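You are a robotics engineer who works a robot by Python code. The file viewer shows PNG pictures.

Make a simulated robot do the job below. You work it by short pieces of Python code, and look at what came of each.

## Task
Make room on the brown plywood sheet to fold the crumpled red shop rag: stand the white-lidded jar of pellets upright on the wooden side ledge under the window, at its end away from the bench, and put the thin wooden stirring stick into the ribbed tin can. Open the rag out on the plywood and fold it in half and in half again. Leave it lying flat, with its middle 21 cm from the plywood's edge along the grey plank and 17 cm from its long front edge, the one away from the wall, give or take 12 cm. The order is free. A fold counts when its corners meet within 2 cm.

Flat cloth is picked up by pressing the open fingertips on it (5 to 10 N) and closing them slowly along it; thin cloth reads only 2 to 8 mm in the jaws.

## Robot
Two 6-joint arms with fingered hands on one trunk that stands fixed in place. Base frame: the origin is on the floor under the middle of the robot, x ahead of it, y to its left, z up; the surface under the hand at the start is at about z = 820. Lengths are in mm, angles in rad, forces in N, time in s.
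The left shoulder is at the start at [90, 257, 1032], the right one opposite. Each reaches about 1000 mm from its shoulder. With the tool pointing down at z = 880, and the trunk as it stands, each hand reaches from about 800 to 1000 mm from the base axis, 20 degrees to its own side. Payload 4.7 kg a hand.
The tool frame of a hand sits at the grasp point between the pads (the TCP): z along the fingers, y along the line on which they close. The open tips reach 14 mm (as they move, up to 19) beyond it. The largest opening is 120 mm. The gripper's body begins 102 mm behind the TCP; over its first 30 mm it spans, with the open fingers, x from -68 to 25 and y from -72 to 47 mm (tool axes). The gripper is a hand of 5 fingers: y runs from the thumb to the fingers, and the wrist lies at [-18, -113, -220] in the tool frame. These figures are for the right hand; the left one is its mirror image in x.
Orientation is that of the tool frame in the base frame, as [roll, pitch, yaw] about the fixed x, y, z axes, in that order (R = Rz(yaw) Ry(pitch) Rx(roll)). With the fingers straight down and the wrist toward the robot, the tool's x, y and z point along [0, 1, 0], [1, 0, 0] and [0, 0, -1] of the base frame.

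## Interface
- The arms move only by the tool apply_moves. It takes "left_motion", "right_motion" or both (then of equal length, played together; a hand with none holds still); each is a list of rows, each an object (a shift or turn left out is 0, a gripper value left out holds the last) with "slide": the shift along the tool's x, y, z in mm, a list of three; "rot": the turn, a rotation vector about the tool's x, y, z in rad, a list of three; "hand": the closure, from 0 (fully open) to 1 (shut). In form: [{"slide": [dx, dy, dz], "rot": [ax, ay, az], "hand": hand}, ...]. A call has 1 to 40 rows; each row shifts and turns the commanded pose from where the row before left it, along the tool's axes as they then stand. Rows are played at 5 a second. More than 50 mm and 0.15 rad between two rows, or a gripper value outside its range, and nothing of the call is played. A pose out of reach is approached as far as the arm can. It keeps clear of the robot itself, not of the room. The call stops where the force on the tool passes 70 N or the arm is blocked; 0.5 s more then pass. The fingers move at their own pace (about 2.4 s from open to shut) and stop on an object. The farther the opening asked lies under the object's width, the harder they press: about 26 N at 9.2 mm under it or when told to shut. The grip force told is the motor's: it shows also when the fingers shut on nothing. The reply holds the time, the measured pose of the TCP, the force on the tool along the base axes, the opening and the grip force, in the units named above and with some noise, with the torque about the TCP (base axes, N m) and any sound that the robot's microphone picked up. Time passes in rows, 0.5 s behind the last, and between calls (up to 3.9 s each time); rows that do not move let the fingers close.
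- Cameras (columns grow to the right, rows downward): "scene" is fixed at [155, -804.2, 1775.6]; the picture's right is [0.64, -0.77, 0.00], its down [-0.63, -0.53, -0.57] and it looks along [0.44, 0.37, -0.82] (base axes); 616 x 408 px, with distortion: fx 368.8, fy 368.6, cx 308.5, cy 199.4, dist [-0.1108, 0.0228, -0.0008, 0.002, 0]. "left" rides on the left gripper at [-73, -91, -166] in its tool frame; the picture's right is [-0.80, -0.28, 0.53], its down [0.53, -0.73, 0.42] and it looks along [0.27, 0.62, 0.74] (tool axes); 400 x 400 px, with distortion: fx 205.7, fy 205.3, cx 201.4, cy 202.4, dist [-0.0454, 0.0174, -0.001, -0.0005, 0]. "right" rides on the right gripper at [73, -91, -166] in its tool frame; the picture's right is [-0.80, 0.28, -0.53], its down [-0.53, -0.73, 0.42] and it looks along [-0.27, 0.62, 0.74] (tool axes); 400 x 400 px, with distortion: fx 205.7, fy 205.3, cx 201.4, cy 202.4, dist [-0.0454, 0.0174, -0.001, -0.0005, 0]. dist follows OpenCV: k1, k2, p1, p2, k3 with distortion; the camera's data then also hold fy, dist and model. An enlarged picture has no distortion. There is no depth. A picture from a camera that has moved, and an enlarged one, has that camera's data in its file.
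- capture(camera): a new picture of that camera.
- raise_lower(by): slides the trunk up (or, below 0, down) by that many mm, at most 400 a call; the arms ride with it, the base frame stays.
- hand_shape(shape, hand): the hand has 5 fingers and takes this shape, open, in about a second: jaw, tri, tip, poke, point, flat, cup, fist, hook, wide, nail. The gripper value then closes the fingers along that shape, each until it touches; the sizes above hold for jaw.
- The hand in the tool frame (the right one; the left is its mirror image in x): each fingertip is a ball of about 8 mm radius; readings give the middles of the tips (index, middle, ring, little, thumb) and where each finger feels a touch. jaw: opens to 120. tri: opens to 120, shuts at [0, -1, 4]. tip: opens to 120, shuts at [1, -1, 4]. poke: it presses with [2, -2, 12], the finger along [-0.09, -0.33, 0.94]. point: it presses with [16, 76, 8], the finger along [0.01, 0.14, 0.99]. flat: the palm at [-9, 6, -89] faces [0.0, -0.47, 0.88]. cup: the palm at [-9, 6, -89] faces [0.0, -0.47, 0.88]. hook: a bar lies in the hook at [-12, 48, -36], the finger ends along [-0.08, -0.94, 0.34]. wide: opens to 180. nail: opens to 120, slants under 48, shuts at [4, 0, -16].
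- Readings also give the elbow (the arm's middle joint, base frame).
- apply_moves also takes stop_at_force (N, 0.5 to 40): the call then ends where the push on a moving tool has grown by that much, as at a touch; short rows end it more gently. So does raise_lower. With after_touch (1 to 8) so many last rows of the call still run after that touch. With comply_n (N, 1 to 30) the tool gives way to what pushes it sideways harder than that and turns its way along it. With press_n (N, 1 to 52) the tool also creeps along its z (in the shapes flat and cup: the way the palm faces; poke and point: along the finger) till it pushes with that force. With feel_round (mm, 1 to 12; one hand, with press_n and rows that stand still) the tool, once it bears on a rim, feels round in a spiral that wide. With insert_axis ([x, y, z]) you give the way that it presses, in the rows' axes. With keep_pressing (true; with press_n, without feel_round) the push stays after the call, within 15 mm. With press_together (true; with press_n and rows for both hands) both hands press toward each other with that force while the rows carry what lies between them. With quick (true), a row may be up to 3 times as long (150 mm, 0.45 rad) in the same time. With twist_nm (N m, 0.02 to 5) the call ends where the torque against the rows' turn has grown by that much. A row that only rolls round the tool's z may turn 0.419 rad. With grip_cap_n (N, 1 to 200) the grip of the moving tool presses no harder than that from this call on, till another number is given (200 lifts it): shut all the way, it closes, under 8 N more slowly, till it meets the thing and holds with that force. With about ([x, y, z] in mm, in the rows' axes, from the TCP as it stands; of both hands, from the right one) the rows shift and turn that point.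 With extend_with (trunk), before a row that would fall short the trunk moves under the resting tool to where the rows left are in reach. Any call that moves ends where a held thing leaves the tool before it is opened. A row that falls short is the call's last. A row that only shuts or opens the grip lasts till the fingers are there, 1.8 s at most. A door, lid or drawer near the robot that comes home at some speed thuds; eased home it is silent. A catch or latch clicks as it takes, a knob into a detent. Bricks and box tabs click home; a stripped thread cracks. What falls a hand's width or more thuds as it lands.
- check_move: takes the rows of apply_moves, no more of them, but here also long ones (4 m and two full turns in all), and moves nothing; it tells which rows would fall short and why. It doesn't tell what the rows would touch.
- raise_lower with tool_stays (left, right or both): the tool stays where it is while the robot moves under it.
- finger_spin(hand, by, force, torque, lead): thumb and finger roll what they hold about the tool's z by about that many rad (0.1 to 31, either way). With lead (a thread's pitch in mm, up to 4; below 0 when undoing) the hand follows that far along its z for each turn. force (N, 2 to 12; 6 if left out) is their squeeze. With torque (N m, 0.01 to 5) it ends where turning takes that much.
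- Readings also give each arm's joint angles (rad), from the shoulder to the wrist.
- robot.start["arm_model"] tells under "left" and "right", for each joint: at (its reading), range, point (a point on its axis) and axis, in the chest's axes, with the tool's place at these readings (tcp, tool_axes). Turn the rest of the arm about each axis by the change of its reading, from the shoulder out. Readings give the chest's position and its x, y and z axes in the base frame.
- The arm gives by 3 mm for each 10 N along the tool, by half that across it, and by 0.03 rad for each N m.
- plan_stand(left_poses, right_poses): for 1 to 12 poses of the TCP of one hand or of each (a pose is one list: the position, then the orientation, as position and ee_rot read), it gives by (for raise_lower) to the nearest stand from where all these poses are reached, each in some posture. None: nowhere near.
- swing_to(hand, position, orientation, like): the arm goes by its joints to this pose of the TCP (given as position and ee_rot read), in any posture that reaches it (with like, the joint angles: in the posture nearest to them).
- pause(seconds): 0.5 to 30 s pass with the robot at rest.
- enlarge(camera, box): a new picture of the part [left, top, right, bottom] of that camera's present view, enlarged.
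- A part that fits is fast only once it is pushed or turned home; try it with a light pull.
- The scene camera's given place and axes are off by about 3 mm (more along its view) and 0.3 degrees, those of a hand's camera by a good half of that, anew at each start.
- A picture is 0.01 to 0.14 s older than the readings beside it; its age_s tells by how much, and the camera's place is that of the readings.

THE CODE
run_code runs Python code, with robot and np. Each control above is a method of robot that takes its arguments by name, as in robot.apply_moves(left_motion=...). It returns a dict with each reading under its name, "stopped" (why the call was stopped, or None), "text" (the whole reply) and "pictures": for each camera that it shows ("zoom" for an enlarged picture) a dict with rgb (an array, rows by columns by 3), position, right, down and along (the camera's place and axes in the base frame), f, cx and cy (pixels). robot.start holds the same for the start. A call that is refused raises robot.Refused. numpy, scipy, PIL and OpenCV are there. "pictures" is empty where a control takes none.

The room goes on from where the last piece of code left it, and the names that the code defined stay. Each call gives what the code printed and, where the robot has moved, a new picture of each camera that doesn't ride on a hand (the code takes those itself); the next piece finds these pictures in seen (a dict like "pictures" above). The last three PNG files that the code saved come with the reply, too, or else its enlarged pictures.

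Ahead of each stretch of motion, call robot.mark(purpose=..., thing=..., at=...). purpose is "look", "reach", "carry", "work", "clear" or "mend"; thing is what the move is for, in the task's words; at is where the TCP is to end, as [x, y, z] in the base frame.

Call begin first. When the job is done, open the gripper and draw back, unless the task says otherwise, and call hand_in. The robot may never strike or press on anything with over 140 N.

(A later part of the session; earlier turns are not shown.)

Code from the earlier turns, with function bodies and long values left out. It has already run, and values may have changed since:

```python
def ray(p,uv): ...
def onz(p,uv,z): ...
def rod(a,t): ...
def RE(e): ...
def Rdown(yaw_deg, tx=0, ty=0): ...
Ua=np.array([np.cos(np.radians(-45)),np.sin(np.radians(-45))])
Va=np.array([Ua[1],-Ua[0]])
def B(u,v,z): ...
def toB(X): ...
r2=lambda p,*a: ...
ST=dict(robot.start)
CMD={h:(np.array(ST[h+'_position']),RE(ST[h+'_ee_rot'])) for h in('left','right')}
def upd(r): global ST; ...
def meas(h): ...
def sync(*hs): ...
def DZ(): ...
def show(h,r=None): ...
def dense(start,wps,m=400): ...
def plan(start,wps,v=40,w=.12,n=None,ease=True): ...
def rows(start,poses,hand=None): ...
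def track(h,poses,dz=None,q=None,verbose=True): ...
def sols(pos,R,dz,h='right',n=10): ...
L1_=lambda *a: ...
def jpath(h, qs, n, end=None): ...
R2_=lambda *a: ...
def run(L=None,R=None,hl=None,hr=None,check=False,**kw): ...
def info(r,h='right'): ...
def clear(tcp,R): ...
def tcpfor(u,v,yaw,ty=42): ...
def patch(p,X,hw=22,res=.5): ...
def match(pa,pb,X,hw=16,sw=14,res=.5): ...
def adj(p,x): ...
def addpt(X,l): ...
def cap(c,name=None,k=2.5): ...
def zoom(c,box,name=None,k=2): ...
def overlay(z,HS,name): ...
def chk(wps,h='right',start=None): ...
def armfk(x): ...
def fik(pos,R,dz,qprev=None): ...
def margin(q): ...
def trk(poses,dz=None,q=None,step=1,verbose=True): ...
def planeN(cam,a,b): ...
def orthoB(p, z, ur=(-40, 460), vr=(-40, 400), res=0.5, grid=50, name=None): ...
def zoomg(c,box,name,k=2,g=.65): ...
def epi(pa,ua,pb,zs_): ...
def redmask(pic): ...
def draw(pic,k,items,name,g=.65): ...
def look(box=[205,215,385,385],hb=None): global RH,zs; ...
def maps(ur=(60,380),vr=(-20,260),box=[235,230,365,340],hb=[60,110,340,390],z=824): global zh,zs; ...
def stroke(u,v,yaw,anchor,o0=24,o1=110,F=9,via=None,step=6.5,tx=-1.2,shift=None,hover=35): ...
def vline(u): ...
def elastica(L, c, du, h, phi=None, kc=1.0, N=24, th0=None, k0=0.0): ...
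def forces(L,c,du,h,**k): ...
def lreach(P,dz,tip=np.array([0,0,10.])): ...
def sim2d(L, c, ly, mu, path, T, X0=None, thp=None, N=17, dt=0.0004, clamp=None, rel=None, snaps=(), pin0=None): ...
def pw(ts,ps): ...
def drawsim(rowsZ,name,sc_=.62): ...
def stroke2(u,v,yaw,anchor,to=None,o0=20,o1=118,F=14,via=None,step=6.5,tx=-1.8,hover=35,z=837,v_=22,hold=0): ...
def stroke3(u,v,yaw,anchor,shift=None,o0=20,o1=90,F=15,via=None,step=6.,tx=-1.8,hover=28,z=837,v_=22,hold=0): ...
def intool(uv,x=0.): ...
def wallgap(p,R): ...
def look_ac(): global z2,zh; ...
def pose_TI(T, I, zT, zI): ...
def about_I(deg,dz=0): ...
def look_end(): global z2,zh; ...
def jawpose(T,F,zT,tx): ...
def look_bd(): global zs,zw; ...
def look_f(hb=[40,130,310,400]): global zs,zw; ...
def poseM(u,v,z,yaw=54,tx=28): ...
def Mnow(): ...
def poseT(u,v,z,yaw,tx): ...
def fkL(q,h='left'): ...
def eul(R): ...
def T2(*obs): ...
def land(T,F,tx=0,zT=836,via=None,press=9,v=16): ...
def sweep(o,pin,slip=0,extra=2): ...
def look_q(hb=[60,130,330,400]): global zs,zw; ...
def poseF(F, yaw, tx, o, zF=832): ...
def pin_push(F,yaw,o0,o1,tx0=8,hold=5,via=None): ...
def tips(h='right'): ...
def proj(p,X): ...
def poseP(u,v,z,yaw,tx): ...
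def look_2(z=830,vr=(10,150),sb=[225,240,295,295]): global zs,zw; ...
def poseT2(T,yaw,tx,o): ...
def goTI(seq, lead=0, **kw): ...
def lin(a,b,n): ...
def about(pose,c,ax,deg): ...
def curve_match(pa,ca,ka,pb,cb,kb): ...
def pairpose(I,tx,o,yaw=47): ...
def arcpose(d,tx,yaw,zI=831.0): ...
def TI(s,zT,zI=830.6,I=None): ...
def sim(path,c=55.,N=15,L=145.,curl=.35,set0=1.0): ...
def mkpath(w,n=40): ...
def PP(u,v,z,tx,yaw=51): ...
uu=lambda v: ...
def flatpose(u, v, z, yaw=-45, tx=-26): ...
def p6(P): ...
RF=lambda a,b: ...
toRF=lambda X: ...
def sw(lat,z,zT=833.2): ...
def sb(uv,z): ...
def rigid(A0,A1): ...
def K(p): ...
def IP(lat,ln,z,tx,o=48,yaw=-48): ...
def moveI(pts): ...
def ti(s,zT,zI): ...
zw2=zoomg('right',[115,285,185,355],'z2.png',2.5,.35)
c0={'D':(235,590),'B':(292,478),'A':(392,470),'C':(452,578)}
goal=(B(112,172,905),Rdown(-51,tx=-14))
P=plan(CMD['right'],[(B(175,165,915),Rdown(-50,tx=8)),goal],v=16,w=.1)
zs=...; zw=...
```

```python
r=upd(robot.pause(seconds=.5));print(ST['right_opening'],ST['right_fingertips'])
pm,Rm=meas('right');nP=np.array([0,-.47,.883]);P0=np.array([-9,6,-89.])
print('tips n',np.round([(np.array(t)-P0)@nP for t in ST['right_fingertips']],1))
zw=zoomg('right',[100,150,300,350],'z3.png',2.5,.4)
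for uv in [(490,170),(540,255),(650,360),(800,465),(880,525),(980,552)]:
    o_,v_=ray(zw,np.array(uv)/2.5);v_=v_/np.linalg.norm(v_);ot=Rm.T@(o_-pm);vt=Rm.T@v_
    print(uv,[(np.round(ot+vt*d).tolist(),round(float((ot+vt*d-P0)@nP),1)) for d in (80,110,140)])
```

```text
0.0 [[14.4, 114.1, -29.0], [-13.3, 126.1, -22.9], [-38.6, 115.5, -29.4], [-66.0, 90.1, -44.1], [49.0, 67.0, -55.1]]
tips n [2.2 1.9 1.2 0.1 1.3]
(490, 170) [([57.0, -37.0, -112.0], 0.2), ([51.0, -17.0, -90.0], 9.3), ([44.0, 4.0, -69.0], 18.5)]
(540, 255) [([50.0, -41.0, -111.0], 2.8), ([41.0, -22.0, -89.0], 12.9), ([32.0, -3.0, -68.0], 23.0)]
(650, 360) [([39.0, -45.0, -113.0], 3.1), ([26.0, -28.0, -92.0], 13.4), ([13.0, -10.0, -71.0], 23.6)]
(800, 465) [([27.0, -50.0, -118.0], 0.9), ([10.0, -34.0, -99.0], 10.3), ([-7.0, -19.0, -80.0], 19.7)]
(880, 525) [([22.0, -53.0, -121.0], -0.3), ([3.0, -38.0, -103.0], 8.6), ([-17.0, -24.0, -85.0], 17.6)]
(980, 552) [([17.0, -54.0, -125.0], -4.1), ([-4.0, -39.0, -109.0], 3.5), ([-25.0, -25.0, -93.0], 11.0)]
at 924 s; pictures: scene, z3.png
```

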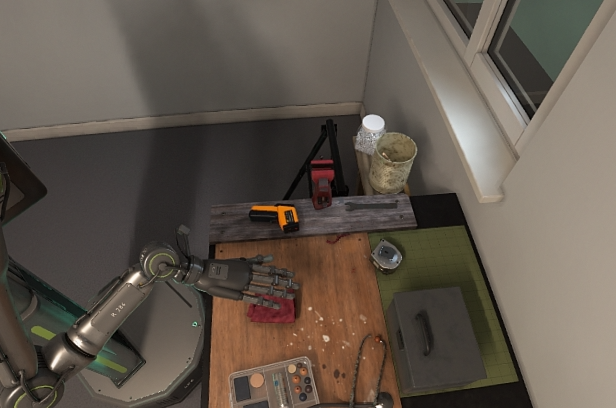

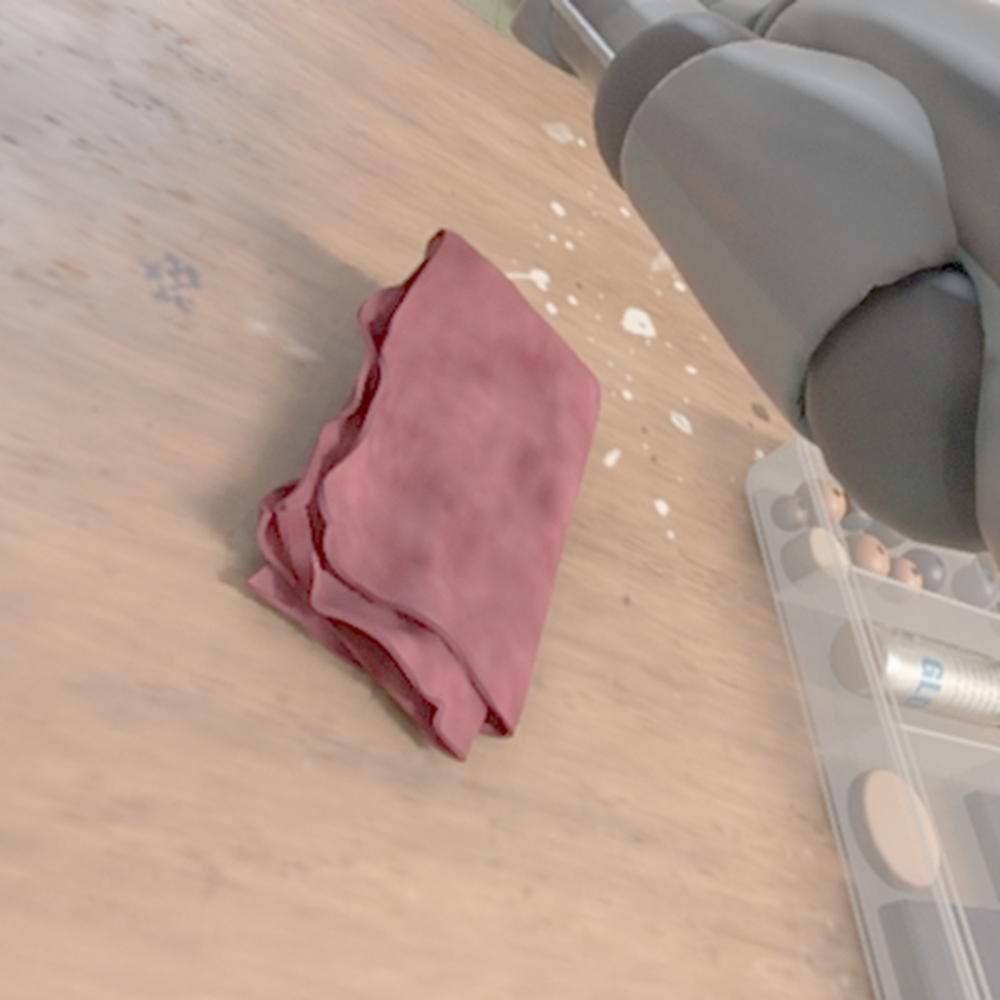

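```python
tI=np.array([14.4,114.1,-29.0])
def FP(u,v,z,yaw=-52,tx=-27.5):
    R=Rdown(yaw,tx=tx);return (B(u,v,z)-R@tI,R)
sync('right')
wps=[FP(215,170,905,tx=-25),FP(216,169,872),FP(218,167,846),FP(218.5,167,839)]
P=plan(CMD['right'],wps,v=11,w=.08);print(len(P))
for nm,q in [('wrist',[-18,-113,-220]),('cam',[73,-91,-166]),('little',[-66,90,-44]),('thumb',[49,67,-55])]: print(nm,np.round(toB(P[-1][0]+P[-1][1]@np.array(q))))
if run(R=P,hr=0,check=True):
    robot.mark(purpose='work',thing='red shop rag',at=[float(x) for x in P[-1][0]])
    r=run(R=P,hr=0,stop_at_force=12);info(r);print(np.round(tips(),1))
    print(ST['right_joint angles'],np.round(toB(np.array(ST['right_elbow']))))
    zs=zoomg('scene',[200,260,330,345],'z1.png',2.,.6)
    zw=zoomg('right',[130,80,330,280],'z3.png',2.5,.4)
```

```text
16
wrist [-73. 164. 904.]
cam [-18.  79. 866.]
little [181. 243. 841.]
thumb [169. 126. 840.]
every row is in reach
EXTRA {"right joints allow a turn about the tool's z of": [1.92, -0.698]}
right pos [ 336.4 -481.6  760.6] B [128.69 170.55 760.6 ] cmd-meas [ 0.6  -0.65 -0.01] rot err 0.004 F [-1.1, -0.3, 0.4] open 0.0 grip 0.1 q [-0.46, 0.08, 0.0, 1.66, -1.19, -0.71, 1.61] dz 440 stopped None
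['right_ft_torque: [-0.03, -0.03, -0.02]', 'right_fingertips: [[14.4, 114.1, -29.0], [-13.3, 126.1, -22.9], [-38.6, 115.5, -29.4], [-66.0, 90.1, -44.1], [48.0, 67.3, -56.0]]']
[[217.6 167.4 839. ]
 [227.5 196.6 839.1]
 [212.1 220.1 839.9]
 [179.6 243.7 841.1]
 [168.2 127.4 841.5]]
[-0.463, 0.075, 0.0, 1.662, -1.187, -0.714, 1.607] [-313.  341. 1048.]
at 930 s; pictures: scene, z1.png, z3.png
```

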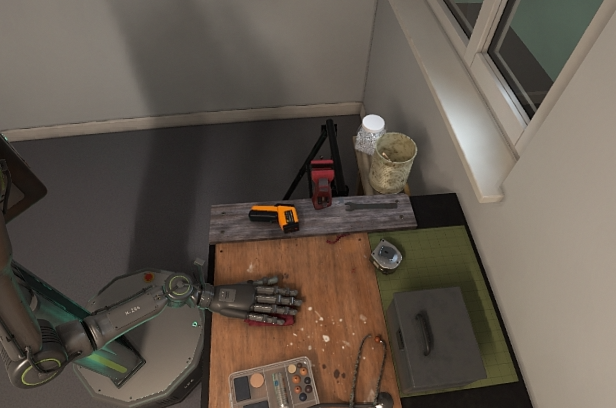

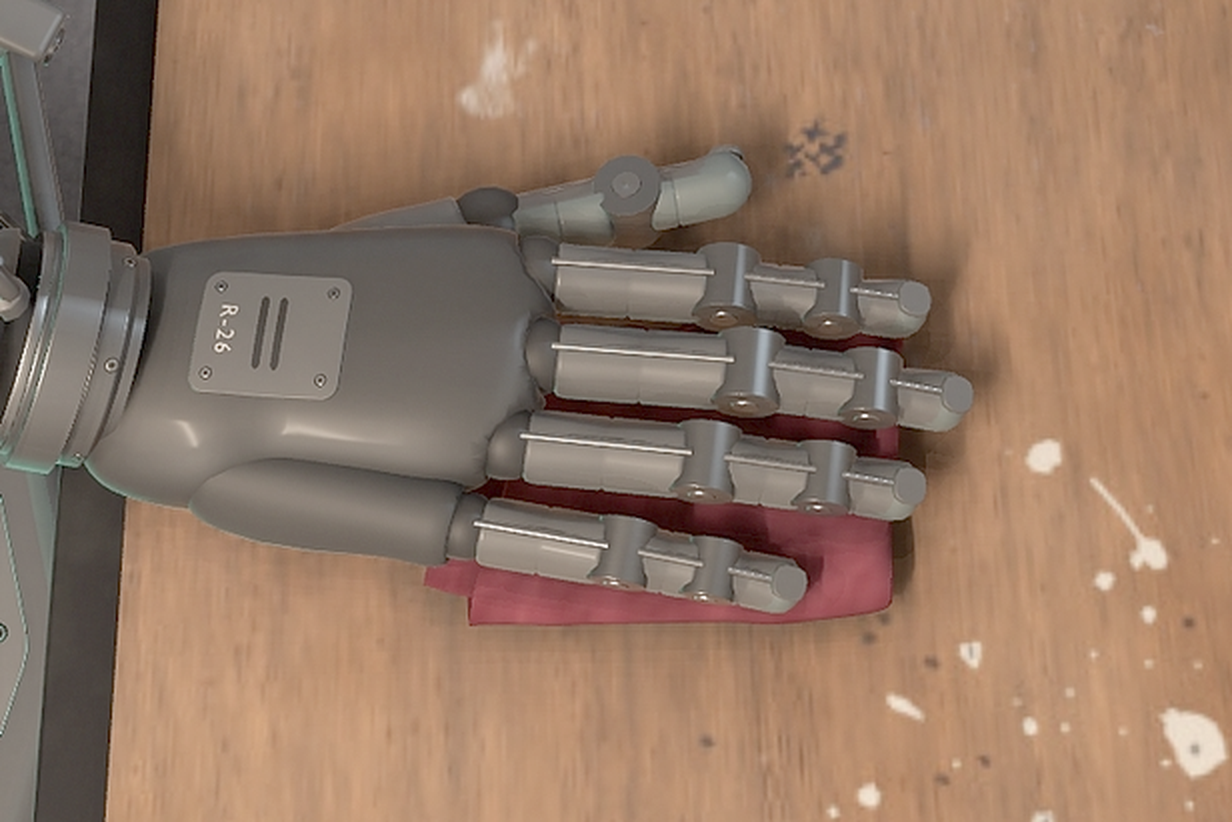

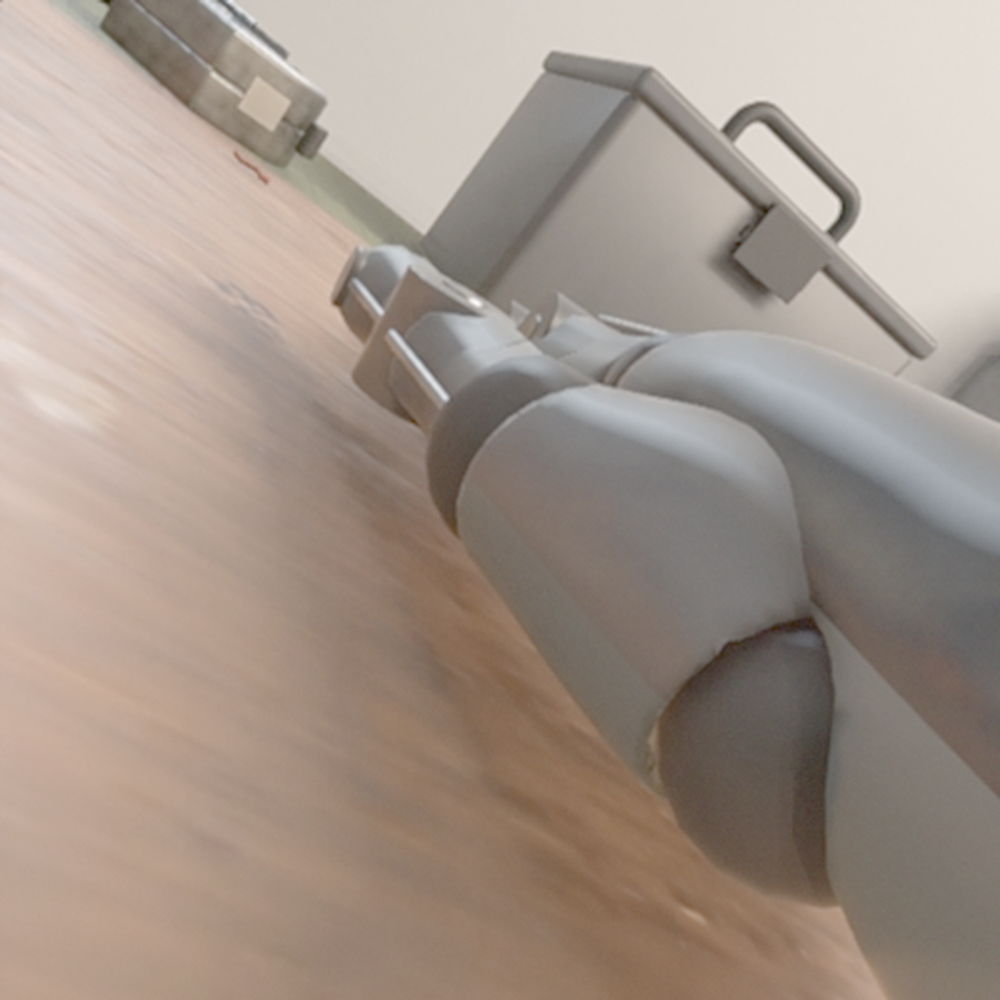

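```python
r=run(R=[CMD['right']]*10,hr=0,press_n=15);info(r);print(np.round(tips(),1))
zs=zoomg('scene',[200,260,330,345],'z1.png',2.,.6)
zw=zoomg('right',[150,110,330,290],'z3.png',2.5,.4)
```

```text
EXTRA {'left_mean force': [-0.09, -0.04, -0.12], 'right_mean force': [-0.35, -1.77, 10.36], 'right_touch': [None, None, None, None, [26.0, 1.9, -80.1]], "right joints allow a turn about the tool's z of": [1.92, -0.698]}
right pos [ 337.9 -482.9  749.3] B [130.67 170.41 749.3 ] cmd-meas [0. 0. 0.] rot err 0.000 F [-0.8, -2.6, 15.1] open 114.2 grip 0.0 q [-0.44, 0.07, 0.0, 1.6, -1.28, -0.71, 1.69] dz 441 stopped None
['right_ft_torque: [-0.54, -0.15, 0.01]', 'right_fingertips: [[14.4, 114.1, -29.0], [-12.3, 125.2, -22.0], [-38.6, 117.1, -28.3], [-65.3, 90.5, -43.4], [47.9, 67.8, -55.7]]', 'right_touch: [-, -, -, -, [26.0, 1.9, -80.1]]']
[[217.7 166.1 829.7]
 [227.4 194.3 829.2]
 [214.1 219.1 831. ]
 [180.4 241.8 831.6]
 [168.9 126.3 830.5]]
at 933 s; pictures: scene, z1.png, z3.png
```

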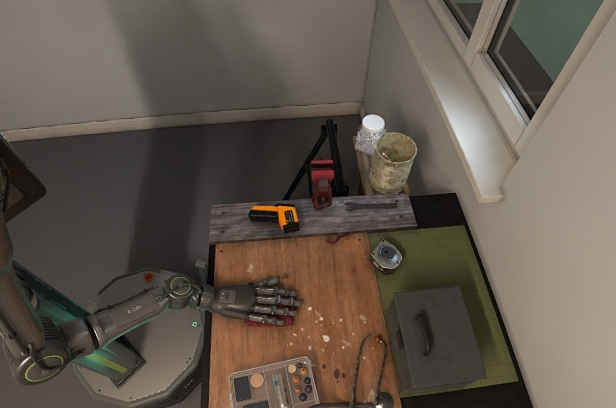

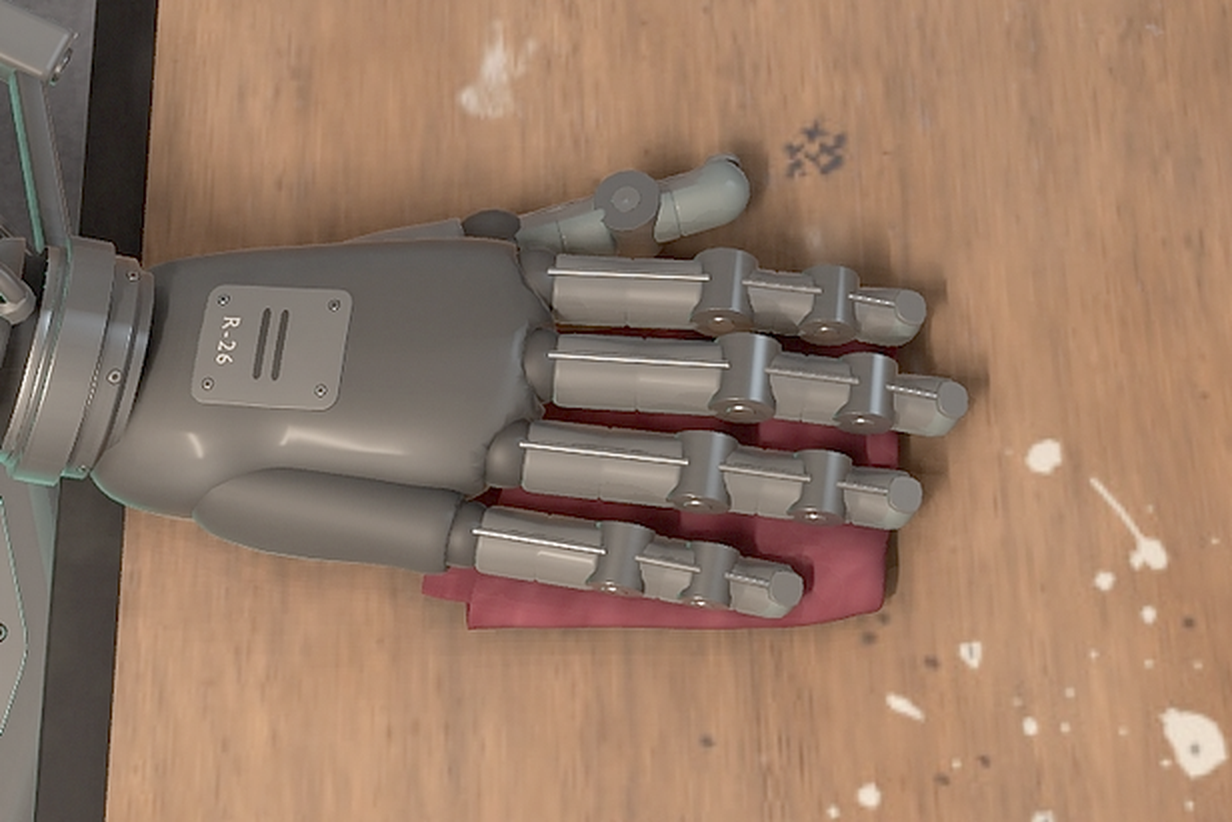

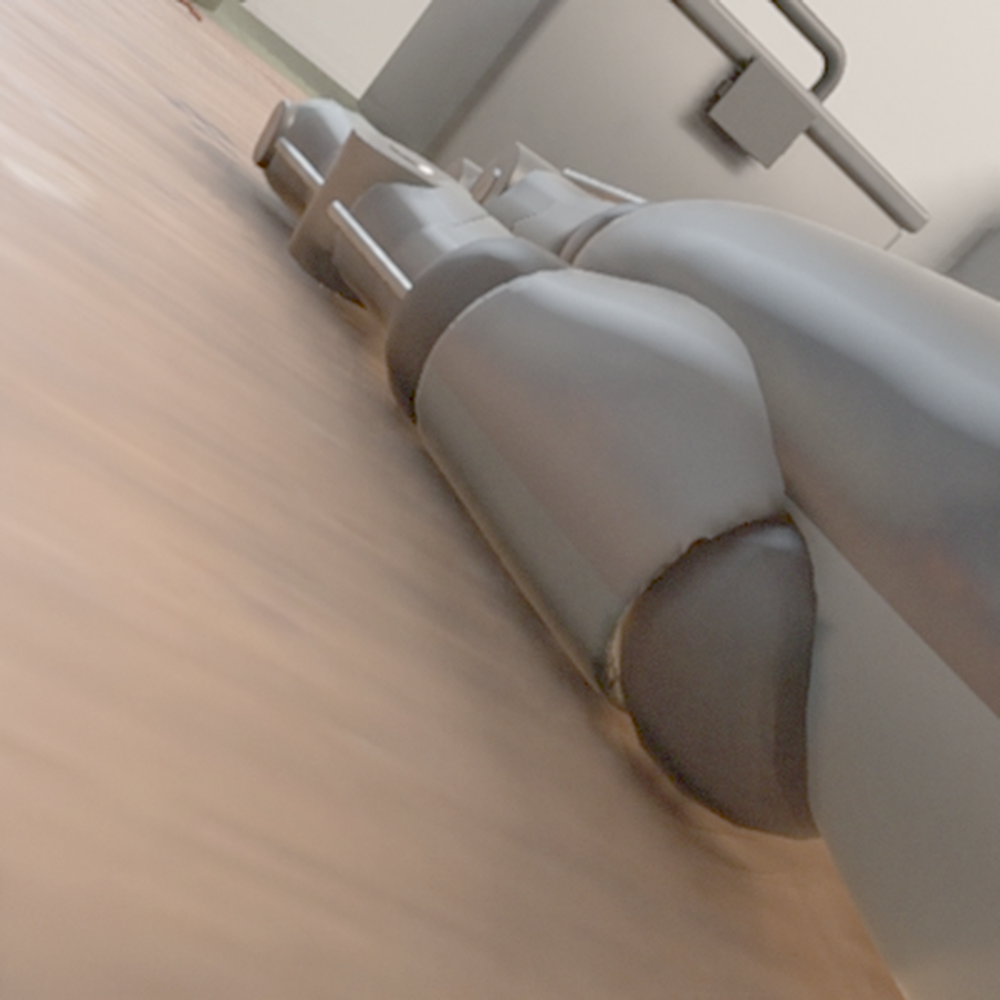

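```python
r=upd(robot.pause(seconds=15));info(r)
sync('right');p0,R0=CMD['right']
goal=(B(95,140,890),Rdown(-52,tx=-8))
P=plan(CMD['right'],[(p0+[0,0,45],R0),goal],v=16,w=.08);print(len(P))
if run(R=P,hr=0,check=True):
    robot.mark(purpose='clear',thing='red shop rag',at=[float(x) for x in P[-1][0]])
    r=run(R=P,hr=0);info(r);print(np.round(tips(),1))
    zs=zoomg('scene',[243,283,308,335],'z1.png',2.,.6)
    zw=zoomg('right',[150,170,270,290],'z3.png',2.5,.4)
```

```text
['right_ft_torque: [-0.22, -0.11, 0.0]', 'right_fingertips: [[13.4, 115.0, -29.2], [-13.0, 126.5, -24.9], [-39.0, 117.3, -30.3], [-64.7, 91.2, -44.4], [42.5, 68.9, -55.6]]', 'right_touch: [-, -, -, -, [28.6, 4.1, -78.9]]']
12
every row is in reach
EXTRA {"right joints allow a turn about the tool's z of": [1.047, -3.142]}
right pos [ 333.5 -439.3  884.1] B [ 96.73 142.69 884.1 ] cmd-meas [0.68 3.13 5.9 ] rot err 0.014 F [0.4, -0.9, -0.5] open 114.2 grip 0.1 q [-0.45, 0.15, 0.0, 2.23, -0.43, -1.29, 0.91] dz 442 stopped None
['right_ft_torque: [0.0, -0.02, 0.03]', 'right_fingertips: [[14.0, 114.4, -30.5], [-13.3, 126.7, -23.1], [-39.1, 116.9, -28.2], [-65.0, 90.1, -42.5], [48.0, 66.8, -55.3]]']
[[207.2 143.  928.9]
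 [216.7 171.8 923.1]
 [203.1 196.  926.9]
 [171.6 218.  937.7]
 [161.6 102.8 947.5]]
at 951 s; pictures: scene, z1.png, z3.png
```

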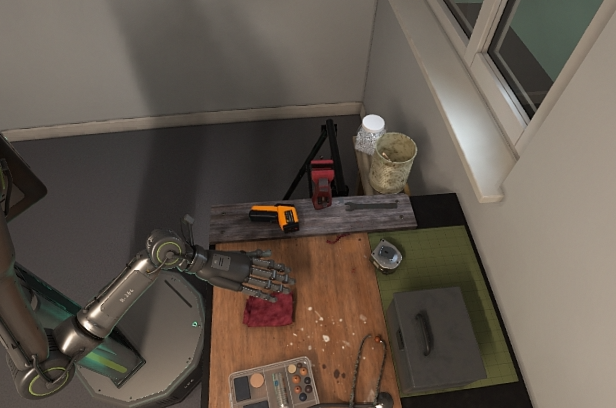

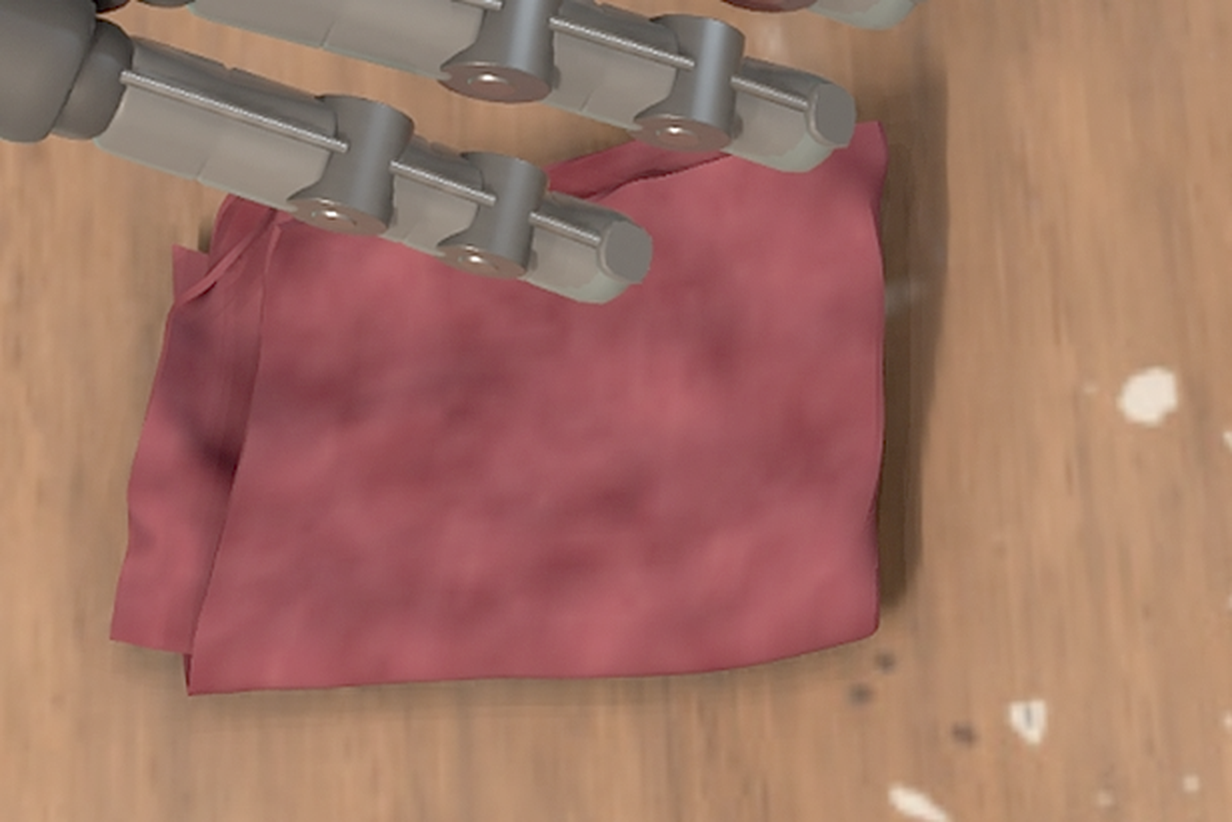

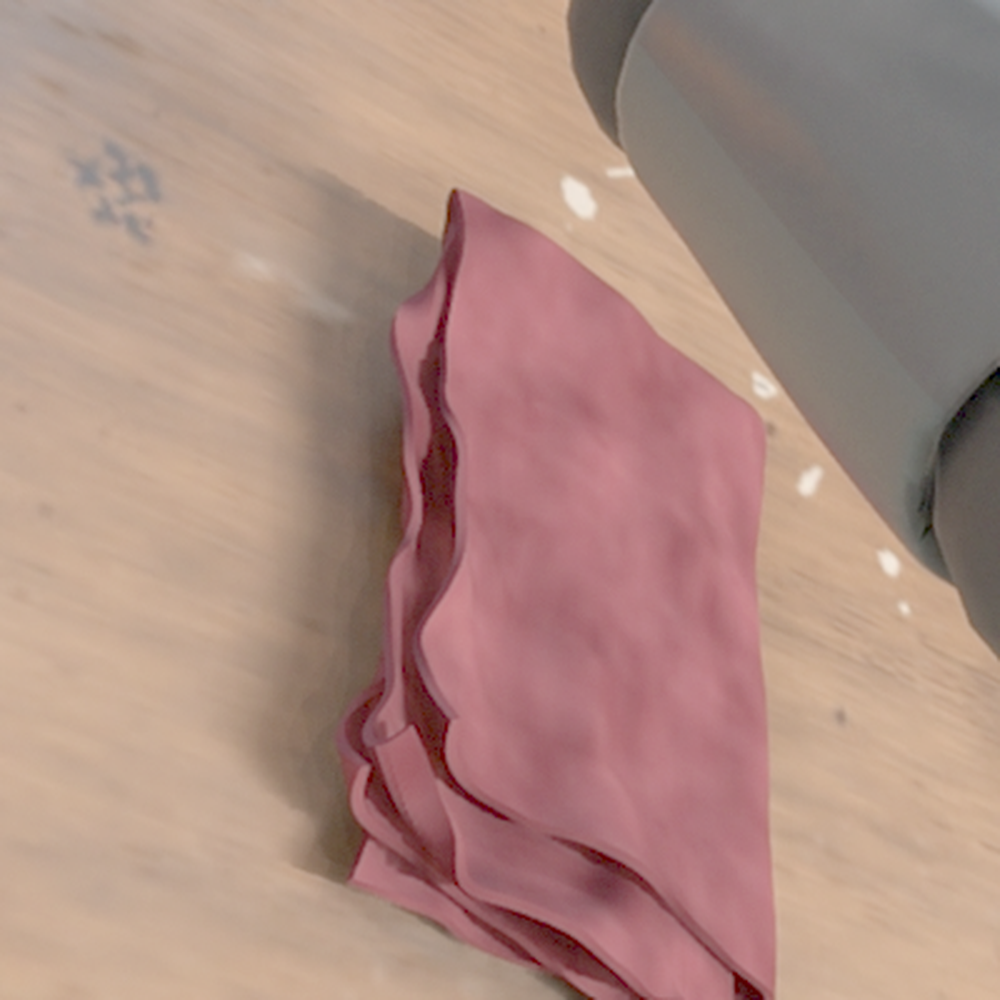

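```python
sync('right')
print(np.round(toB(zw['position'])))
print('D',T2((zw,(350,882),2.5),(zs,(174,245),2)))
print('C',T2((zw,(455,718),2.5),(zs,(273,228),2)))
print('Akink',T2((zw,(457,882),2.5),(zs,(178,303),2)))
print('HR',T2((zw,(457,189),2.5),(zs,(882,123),2)))
print('hloop',T2((zw,(762,415),2.5),(zs,(878,628),2)))
print('loopC',np.round(sb((189,694),828),1),'loopA',np.round(sb((110,638),828),1))
zw2=zoomg('right',[180,240,230,290],'z2.png',2.5,.35)
```

```text
[  -5.   54. 1036.]
D (array([ 89.1, 169.1, 828.9]), [0.2, 0.2])
C (array([109.1, 173.5, 845.9]), [0.5, 0.5])
Akink (array([ 91.1, 182.2, 836.4]), [0.1, 0.1])
HR (array([213.5, 163.7, 843.4]), [0.4, 0.4])
hloop (array([207.9, 246.7, 834.4]), [0.5, 0.5])
loopC [ 92.5 245.8] loopA [ 79.2 235.5]
at 951 s; pictures: z2.png
```

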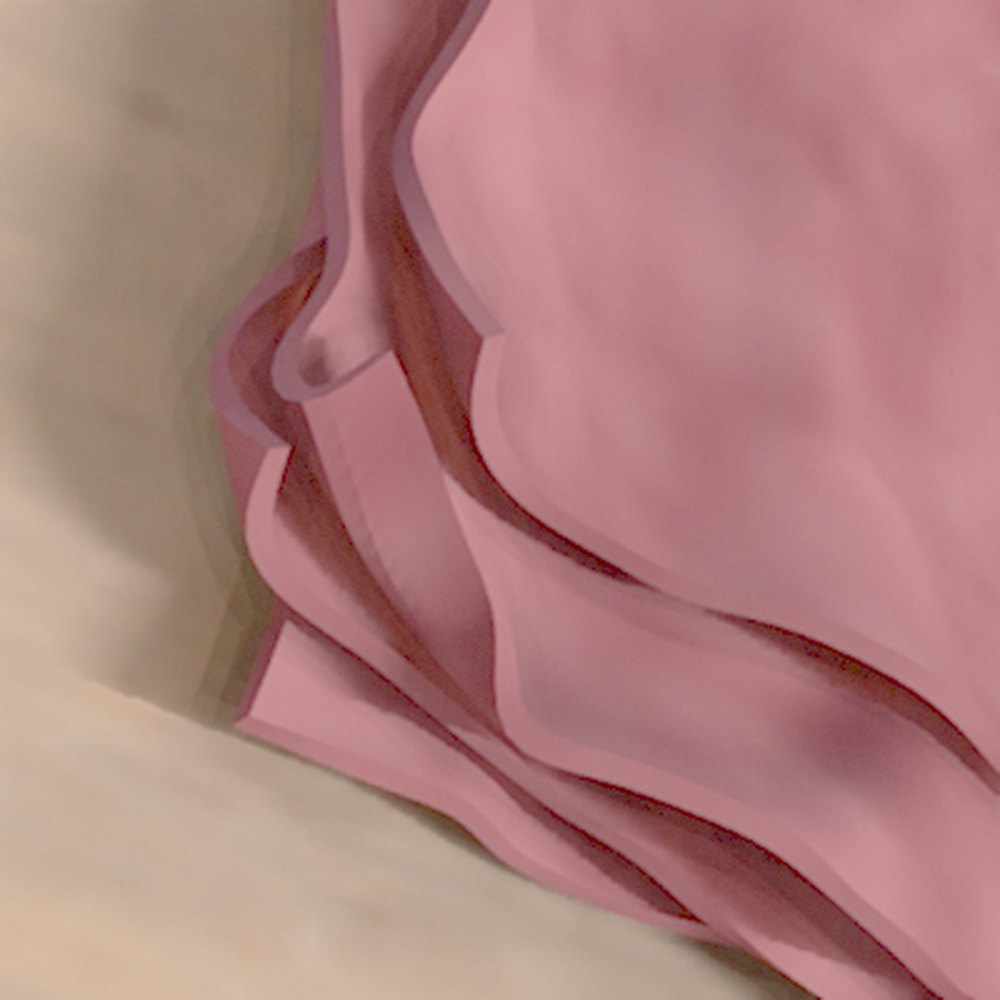

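```python
D0=np.array([89.1,169.1]);a=np.radians(3);e1=np.array([np.cos(a),np.sin(a)]);e2=np.array([-np.sin(a),np.cos(a)])
E1=np.r_[e1[0]*Ua+e1[1]*Va,0];E2=np.r_[e2[0]*Ua+e2[1]*Va,0]
for k,uv in {'A':(392,350),'B':(290,448),'Bcurl':(212,390)}.items(): print(k,[toRF(toB(onz(zw2,np.array(uv)/2.5,z))) for z in (835,840,845)])
robot.mark(purpose='mend',thing='red shop rag',at=[float(x) for x in IP(146,10,836,25,42,-42)[0]])
r=upd(robot.hand_shape(shape='tip',hand='right'));sync('right');print(np.round(tips()[[0,4]],1))
o=42
wps=[(B(165,160,905),Rdown(-46,tx=12)),IP(148,8,868,24,o,-42),IP(146,10,836,25,o,-42)]
P=plan(CMD['right'],wps,v=12,w=.1);print(len(P))
if run(R=P,hr=1-o/120,check=True):
    r=run(R=P,hr=1-o/120,grip_cap_n=200);info(r);t=tips();print(toRF(t[0]),toRF(t[4]))
    zw=zoomg('right',[150,180,270,300],'z3.png',2.5,.4)
    zs=zoomg('scene',[243,283,318,340],'z1.png',2.,.6)
    print(toRF(toB(zw['position'])))
```

```text
A [array([ 23.3,   2.5, 835. ]), array([ 20.2,  -0.4, 840. ]), array([ 17.1,  -3.2, 845. ])]
B [array([ 14.2,  -3.4, 835. ]), array([ 11.3,  -6. , 840. ]), array([  8.5,  -8.7, 845. ])]
Bcurl [array([ 15.5,  -9.3, 835. ]), array([ 12.6, -11.8, 840. ]), array([  9.8, -14.3, 845. ])]
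[[164.6 151.2 890.4]
 [ 37.1 125.5 871.4]]
16
every row is in reach
EXTRA {"right joints allow a turn about the tool's z of": [0.873, -2.443]}
right pos [ 381.2 -550.6  852.6] B [209.16 187.67 852.6 ] cmd-meas [ 0.33 -0.81  0.31] rot err 0.004 F [-0.2, 0.4, -0.5] open 41.4 grip 0.1 q [-0.17, 0.76, 0.0, 1.77, 0.59, -1.4, 0.83] dz 441 stopped None
['right_ft_torque: [0.02, 0.03, -0.02]', 'right_fingertips: [[1.4, 29.0, 5.8], [-11.9, -5.2, -56.3], [-29.7, -7.6, -65.7], [-42.2, -10.1, -73.7], [0.0, -31.0, 4.2]]']
[144.4   8.3 835.1] [ 91.2  15.4 861.8]
[  99.6  -60.8 1041.7]
at 956 s; pictures: scene, z3.png, z1.png
```

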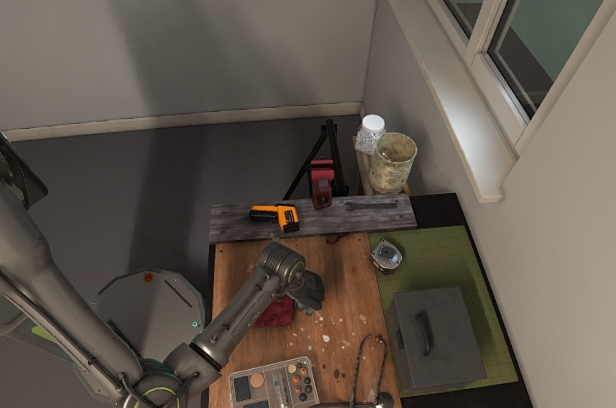

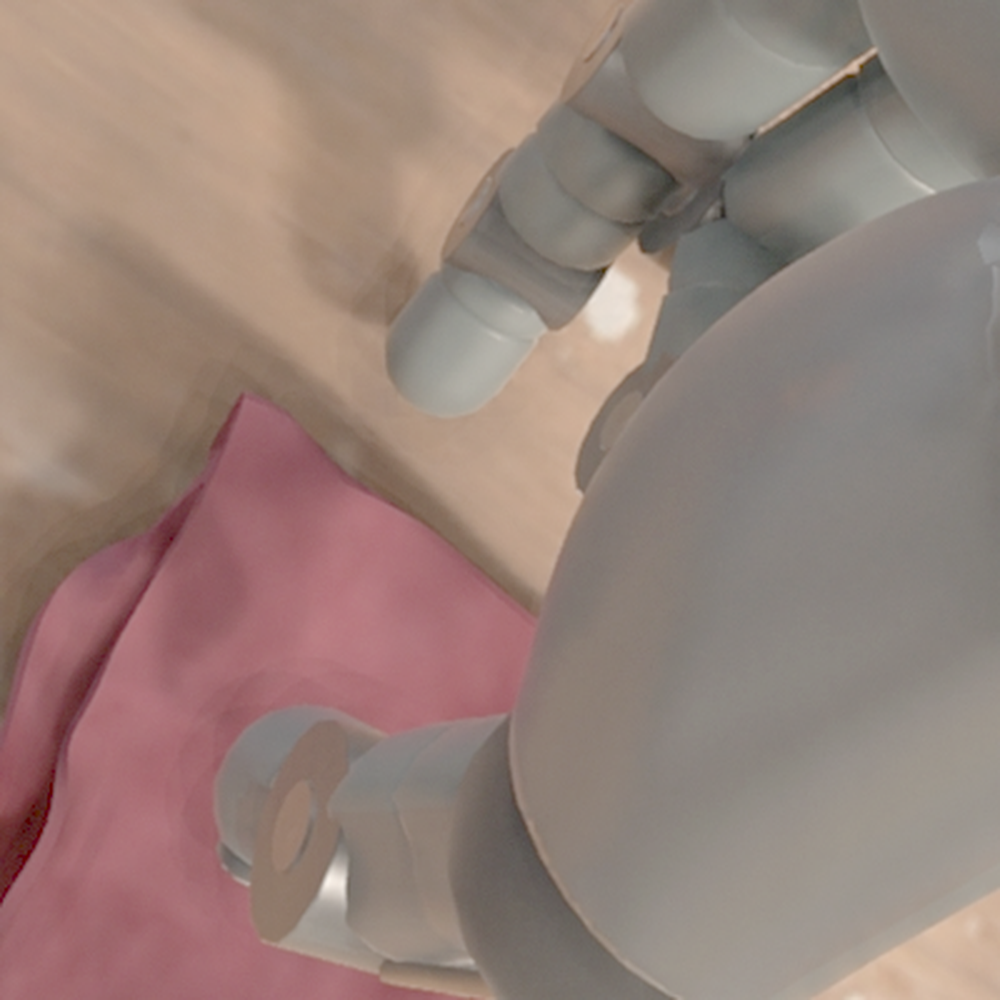

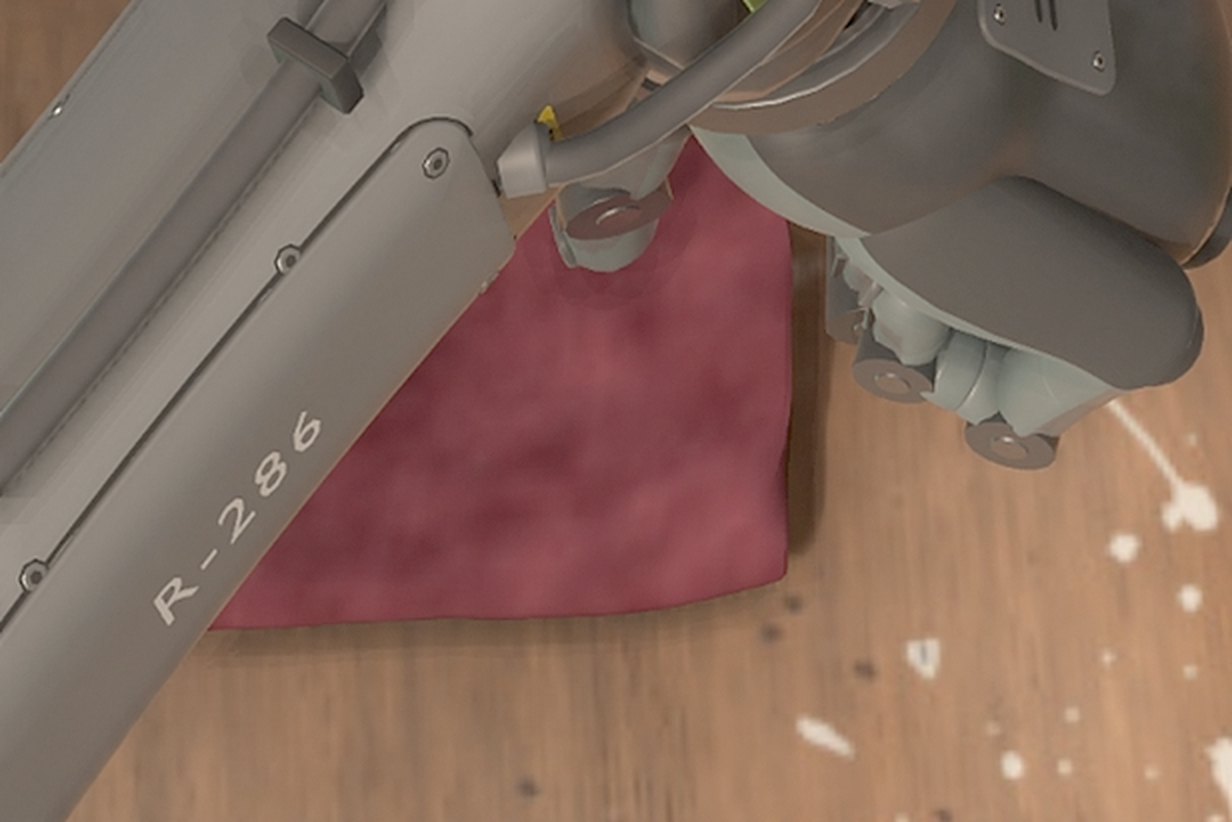

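```python
a=zoomg('scene',[243,283,308,335],'s1.png')
b=zoomg('right',[100,120,330,350],'r1.png')
```

```text
at 956 s; pictures: s1.png, r1.png
```

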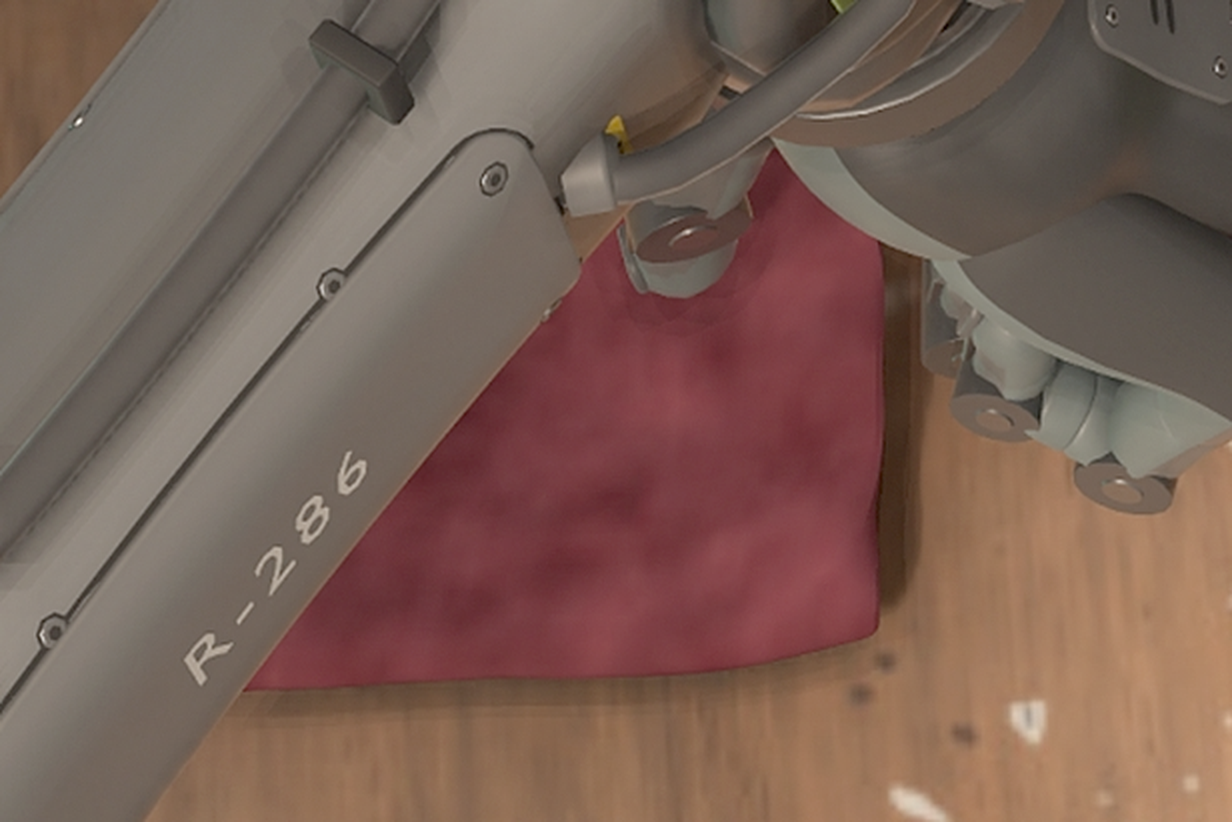

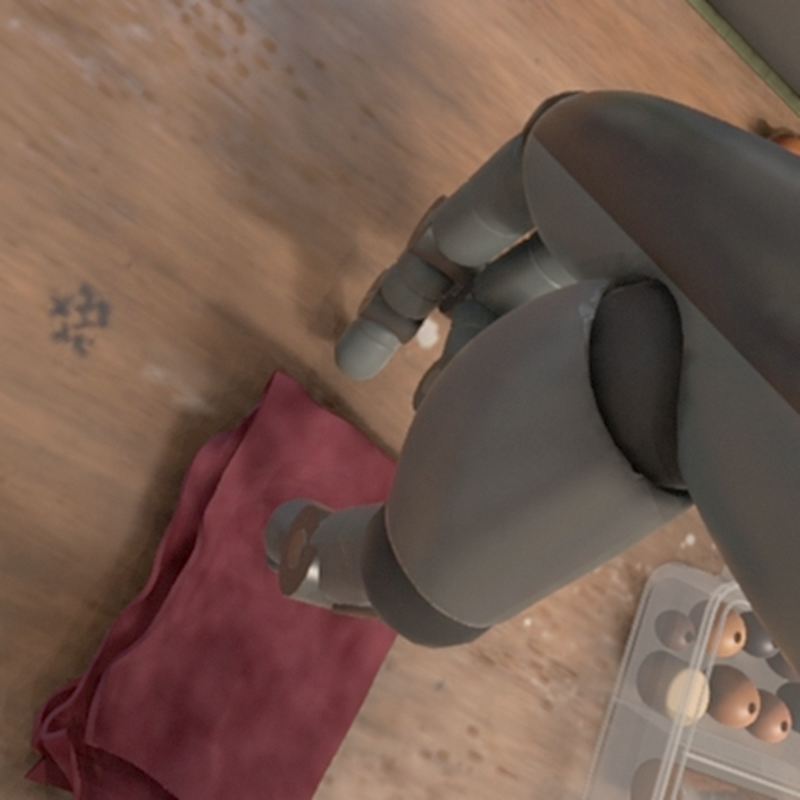

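```python
a=zoomg('right',[90,290,170,370],'r1.png',2.5,.6)
b=zoomg('right',[130,205,220,295],'r2.png',2.5,.6)
print(a['rgb'].shape, b['rgb'].shape, [toRF(t) for t in tips()])
```

```text
(400, 400, 3) (400, 400, 3) [array([144.4,   8.3, 835.1]), array([141. ,  22.2, 905.8]), array([144.7,  39.8, 915.3]), array([147.1,  52.1, 923.6]), array([ 91.2,  15.4, 861.8])]
at 956 s; pictures: r1.png, r2.png
```

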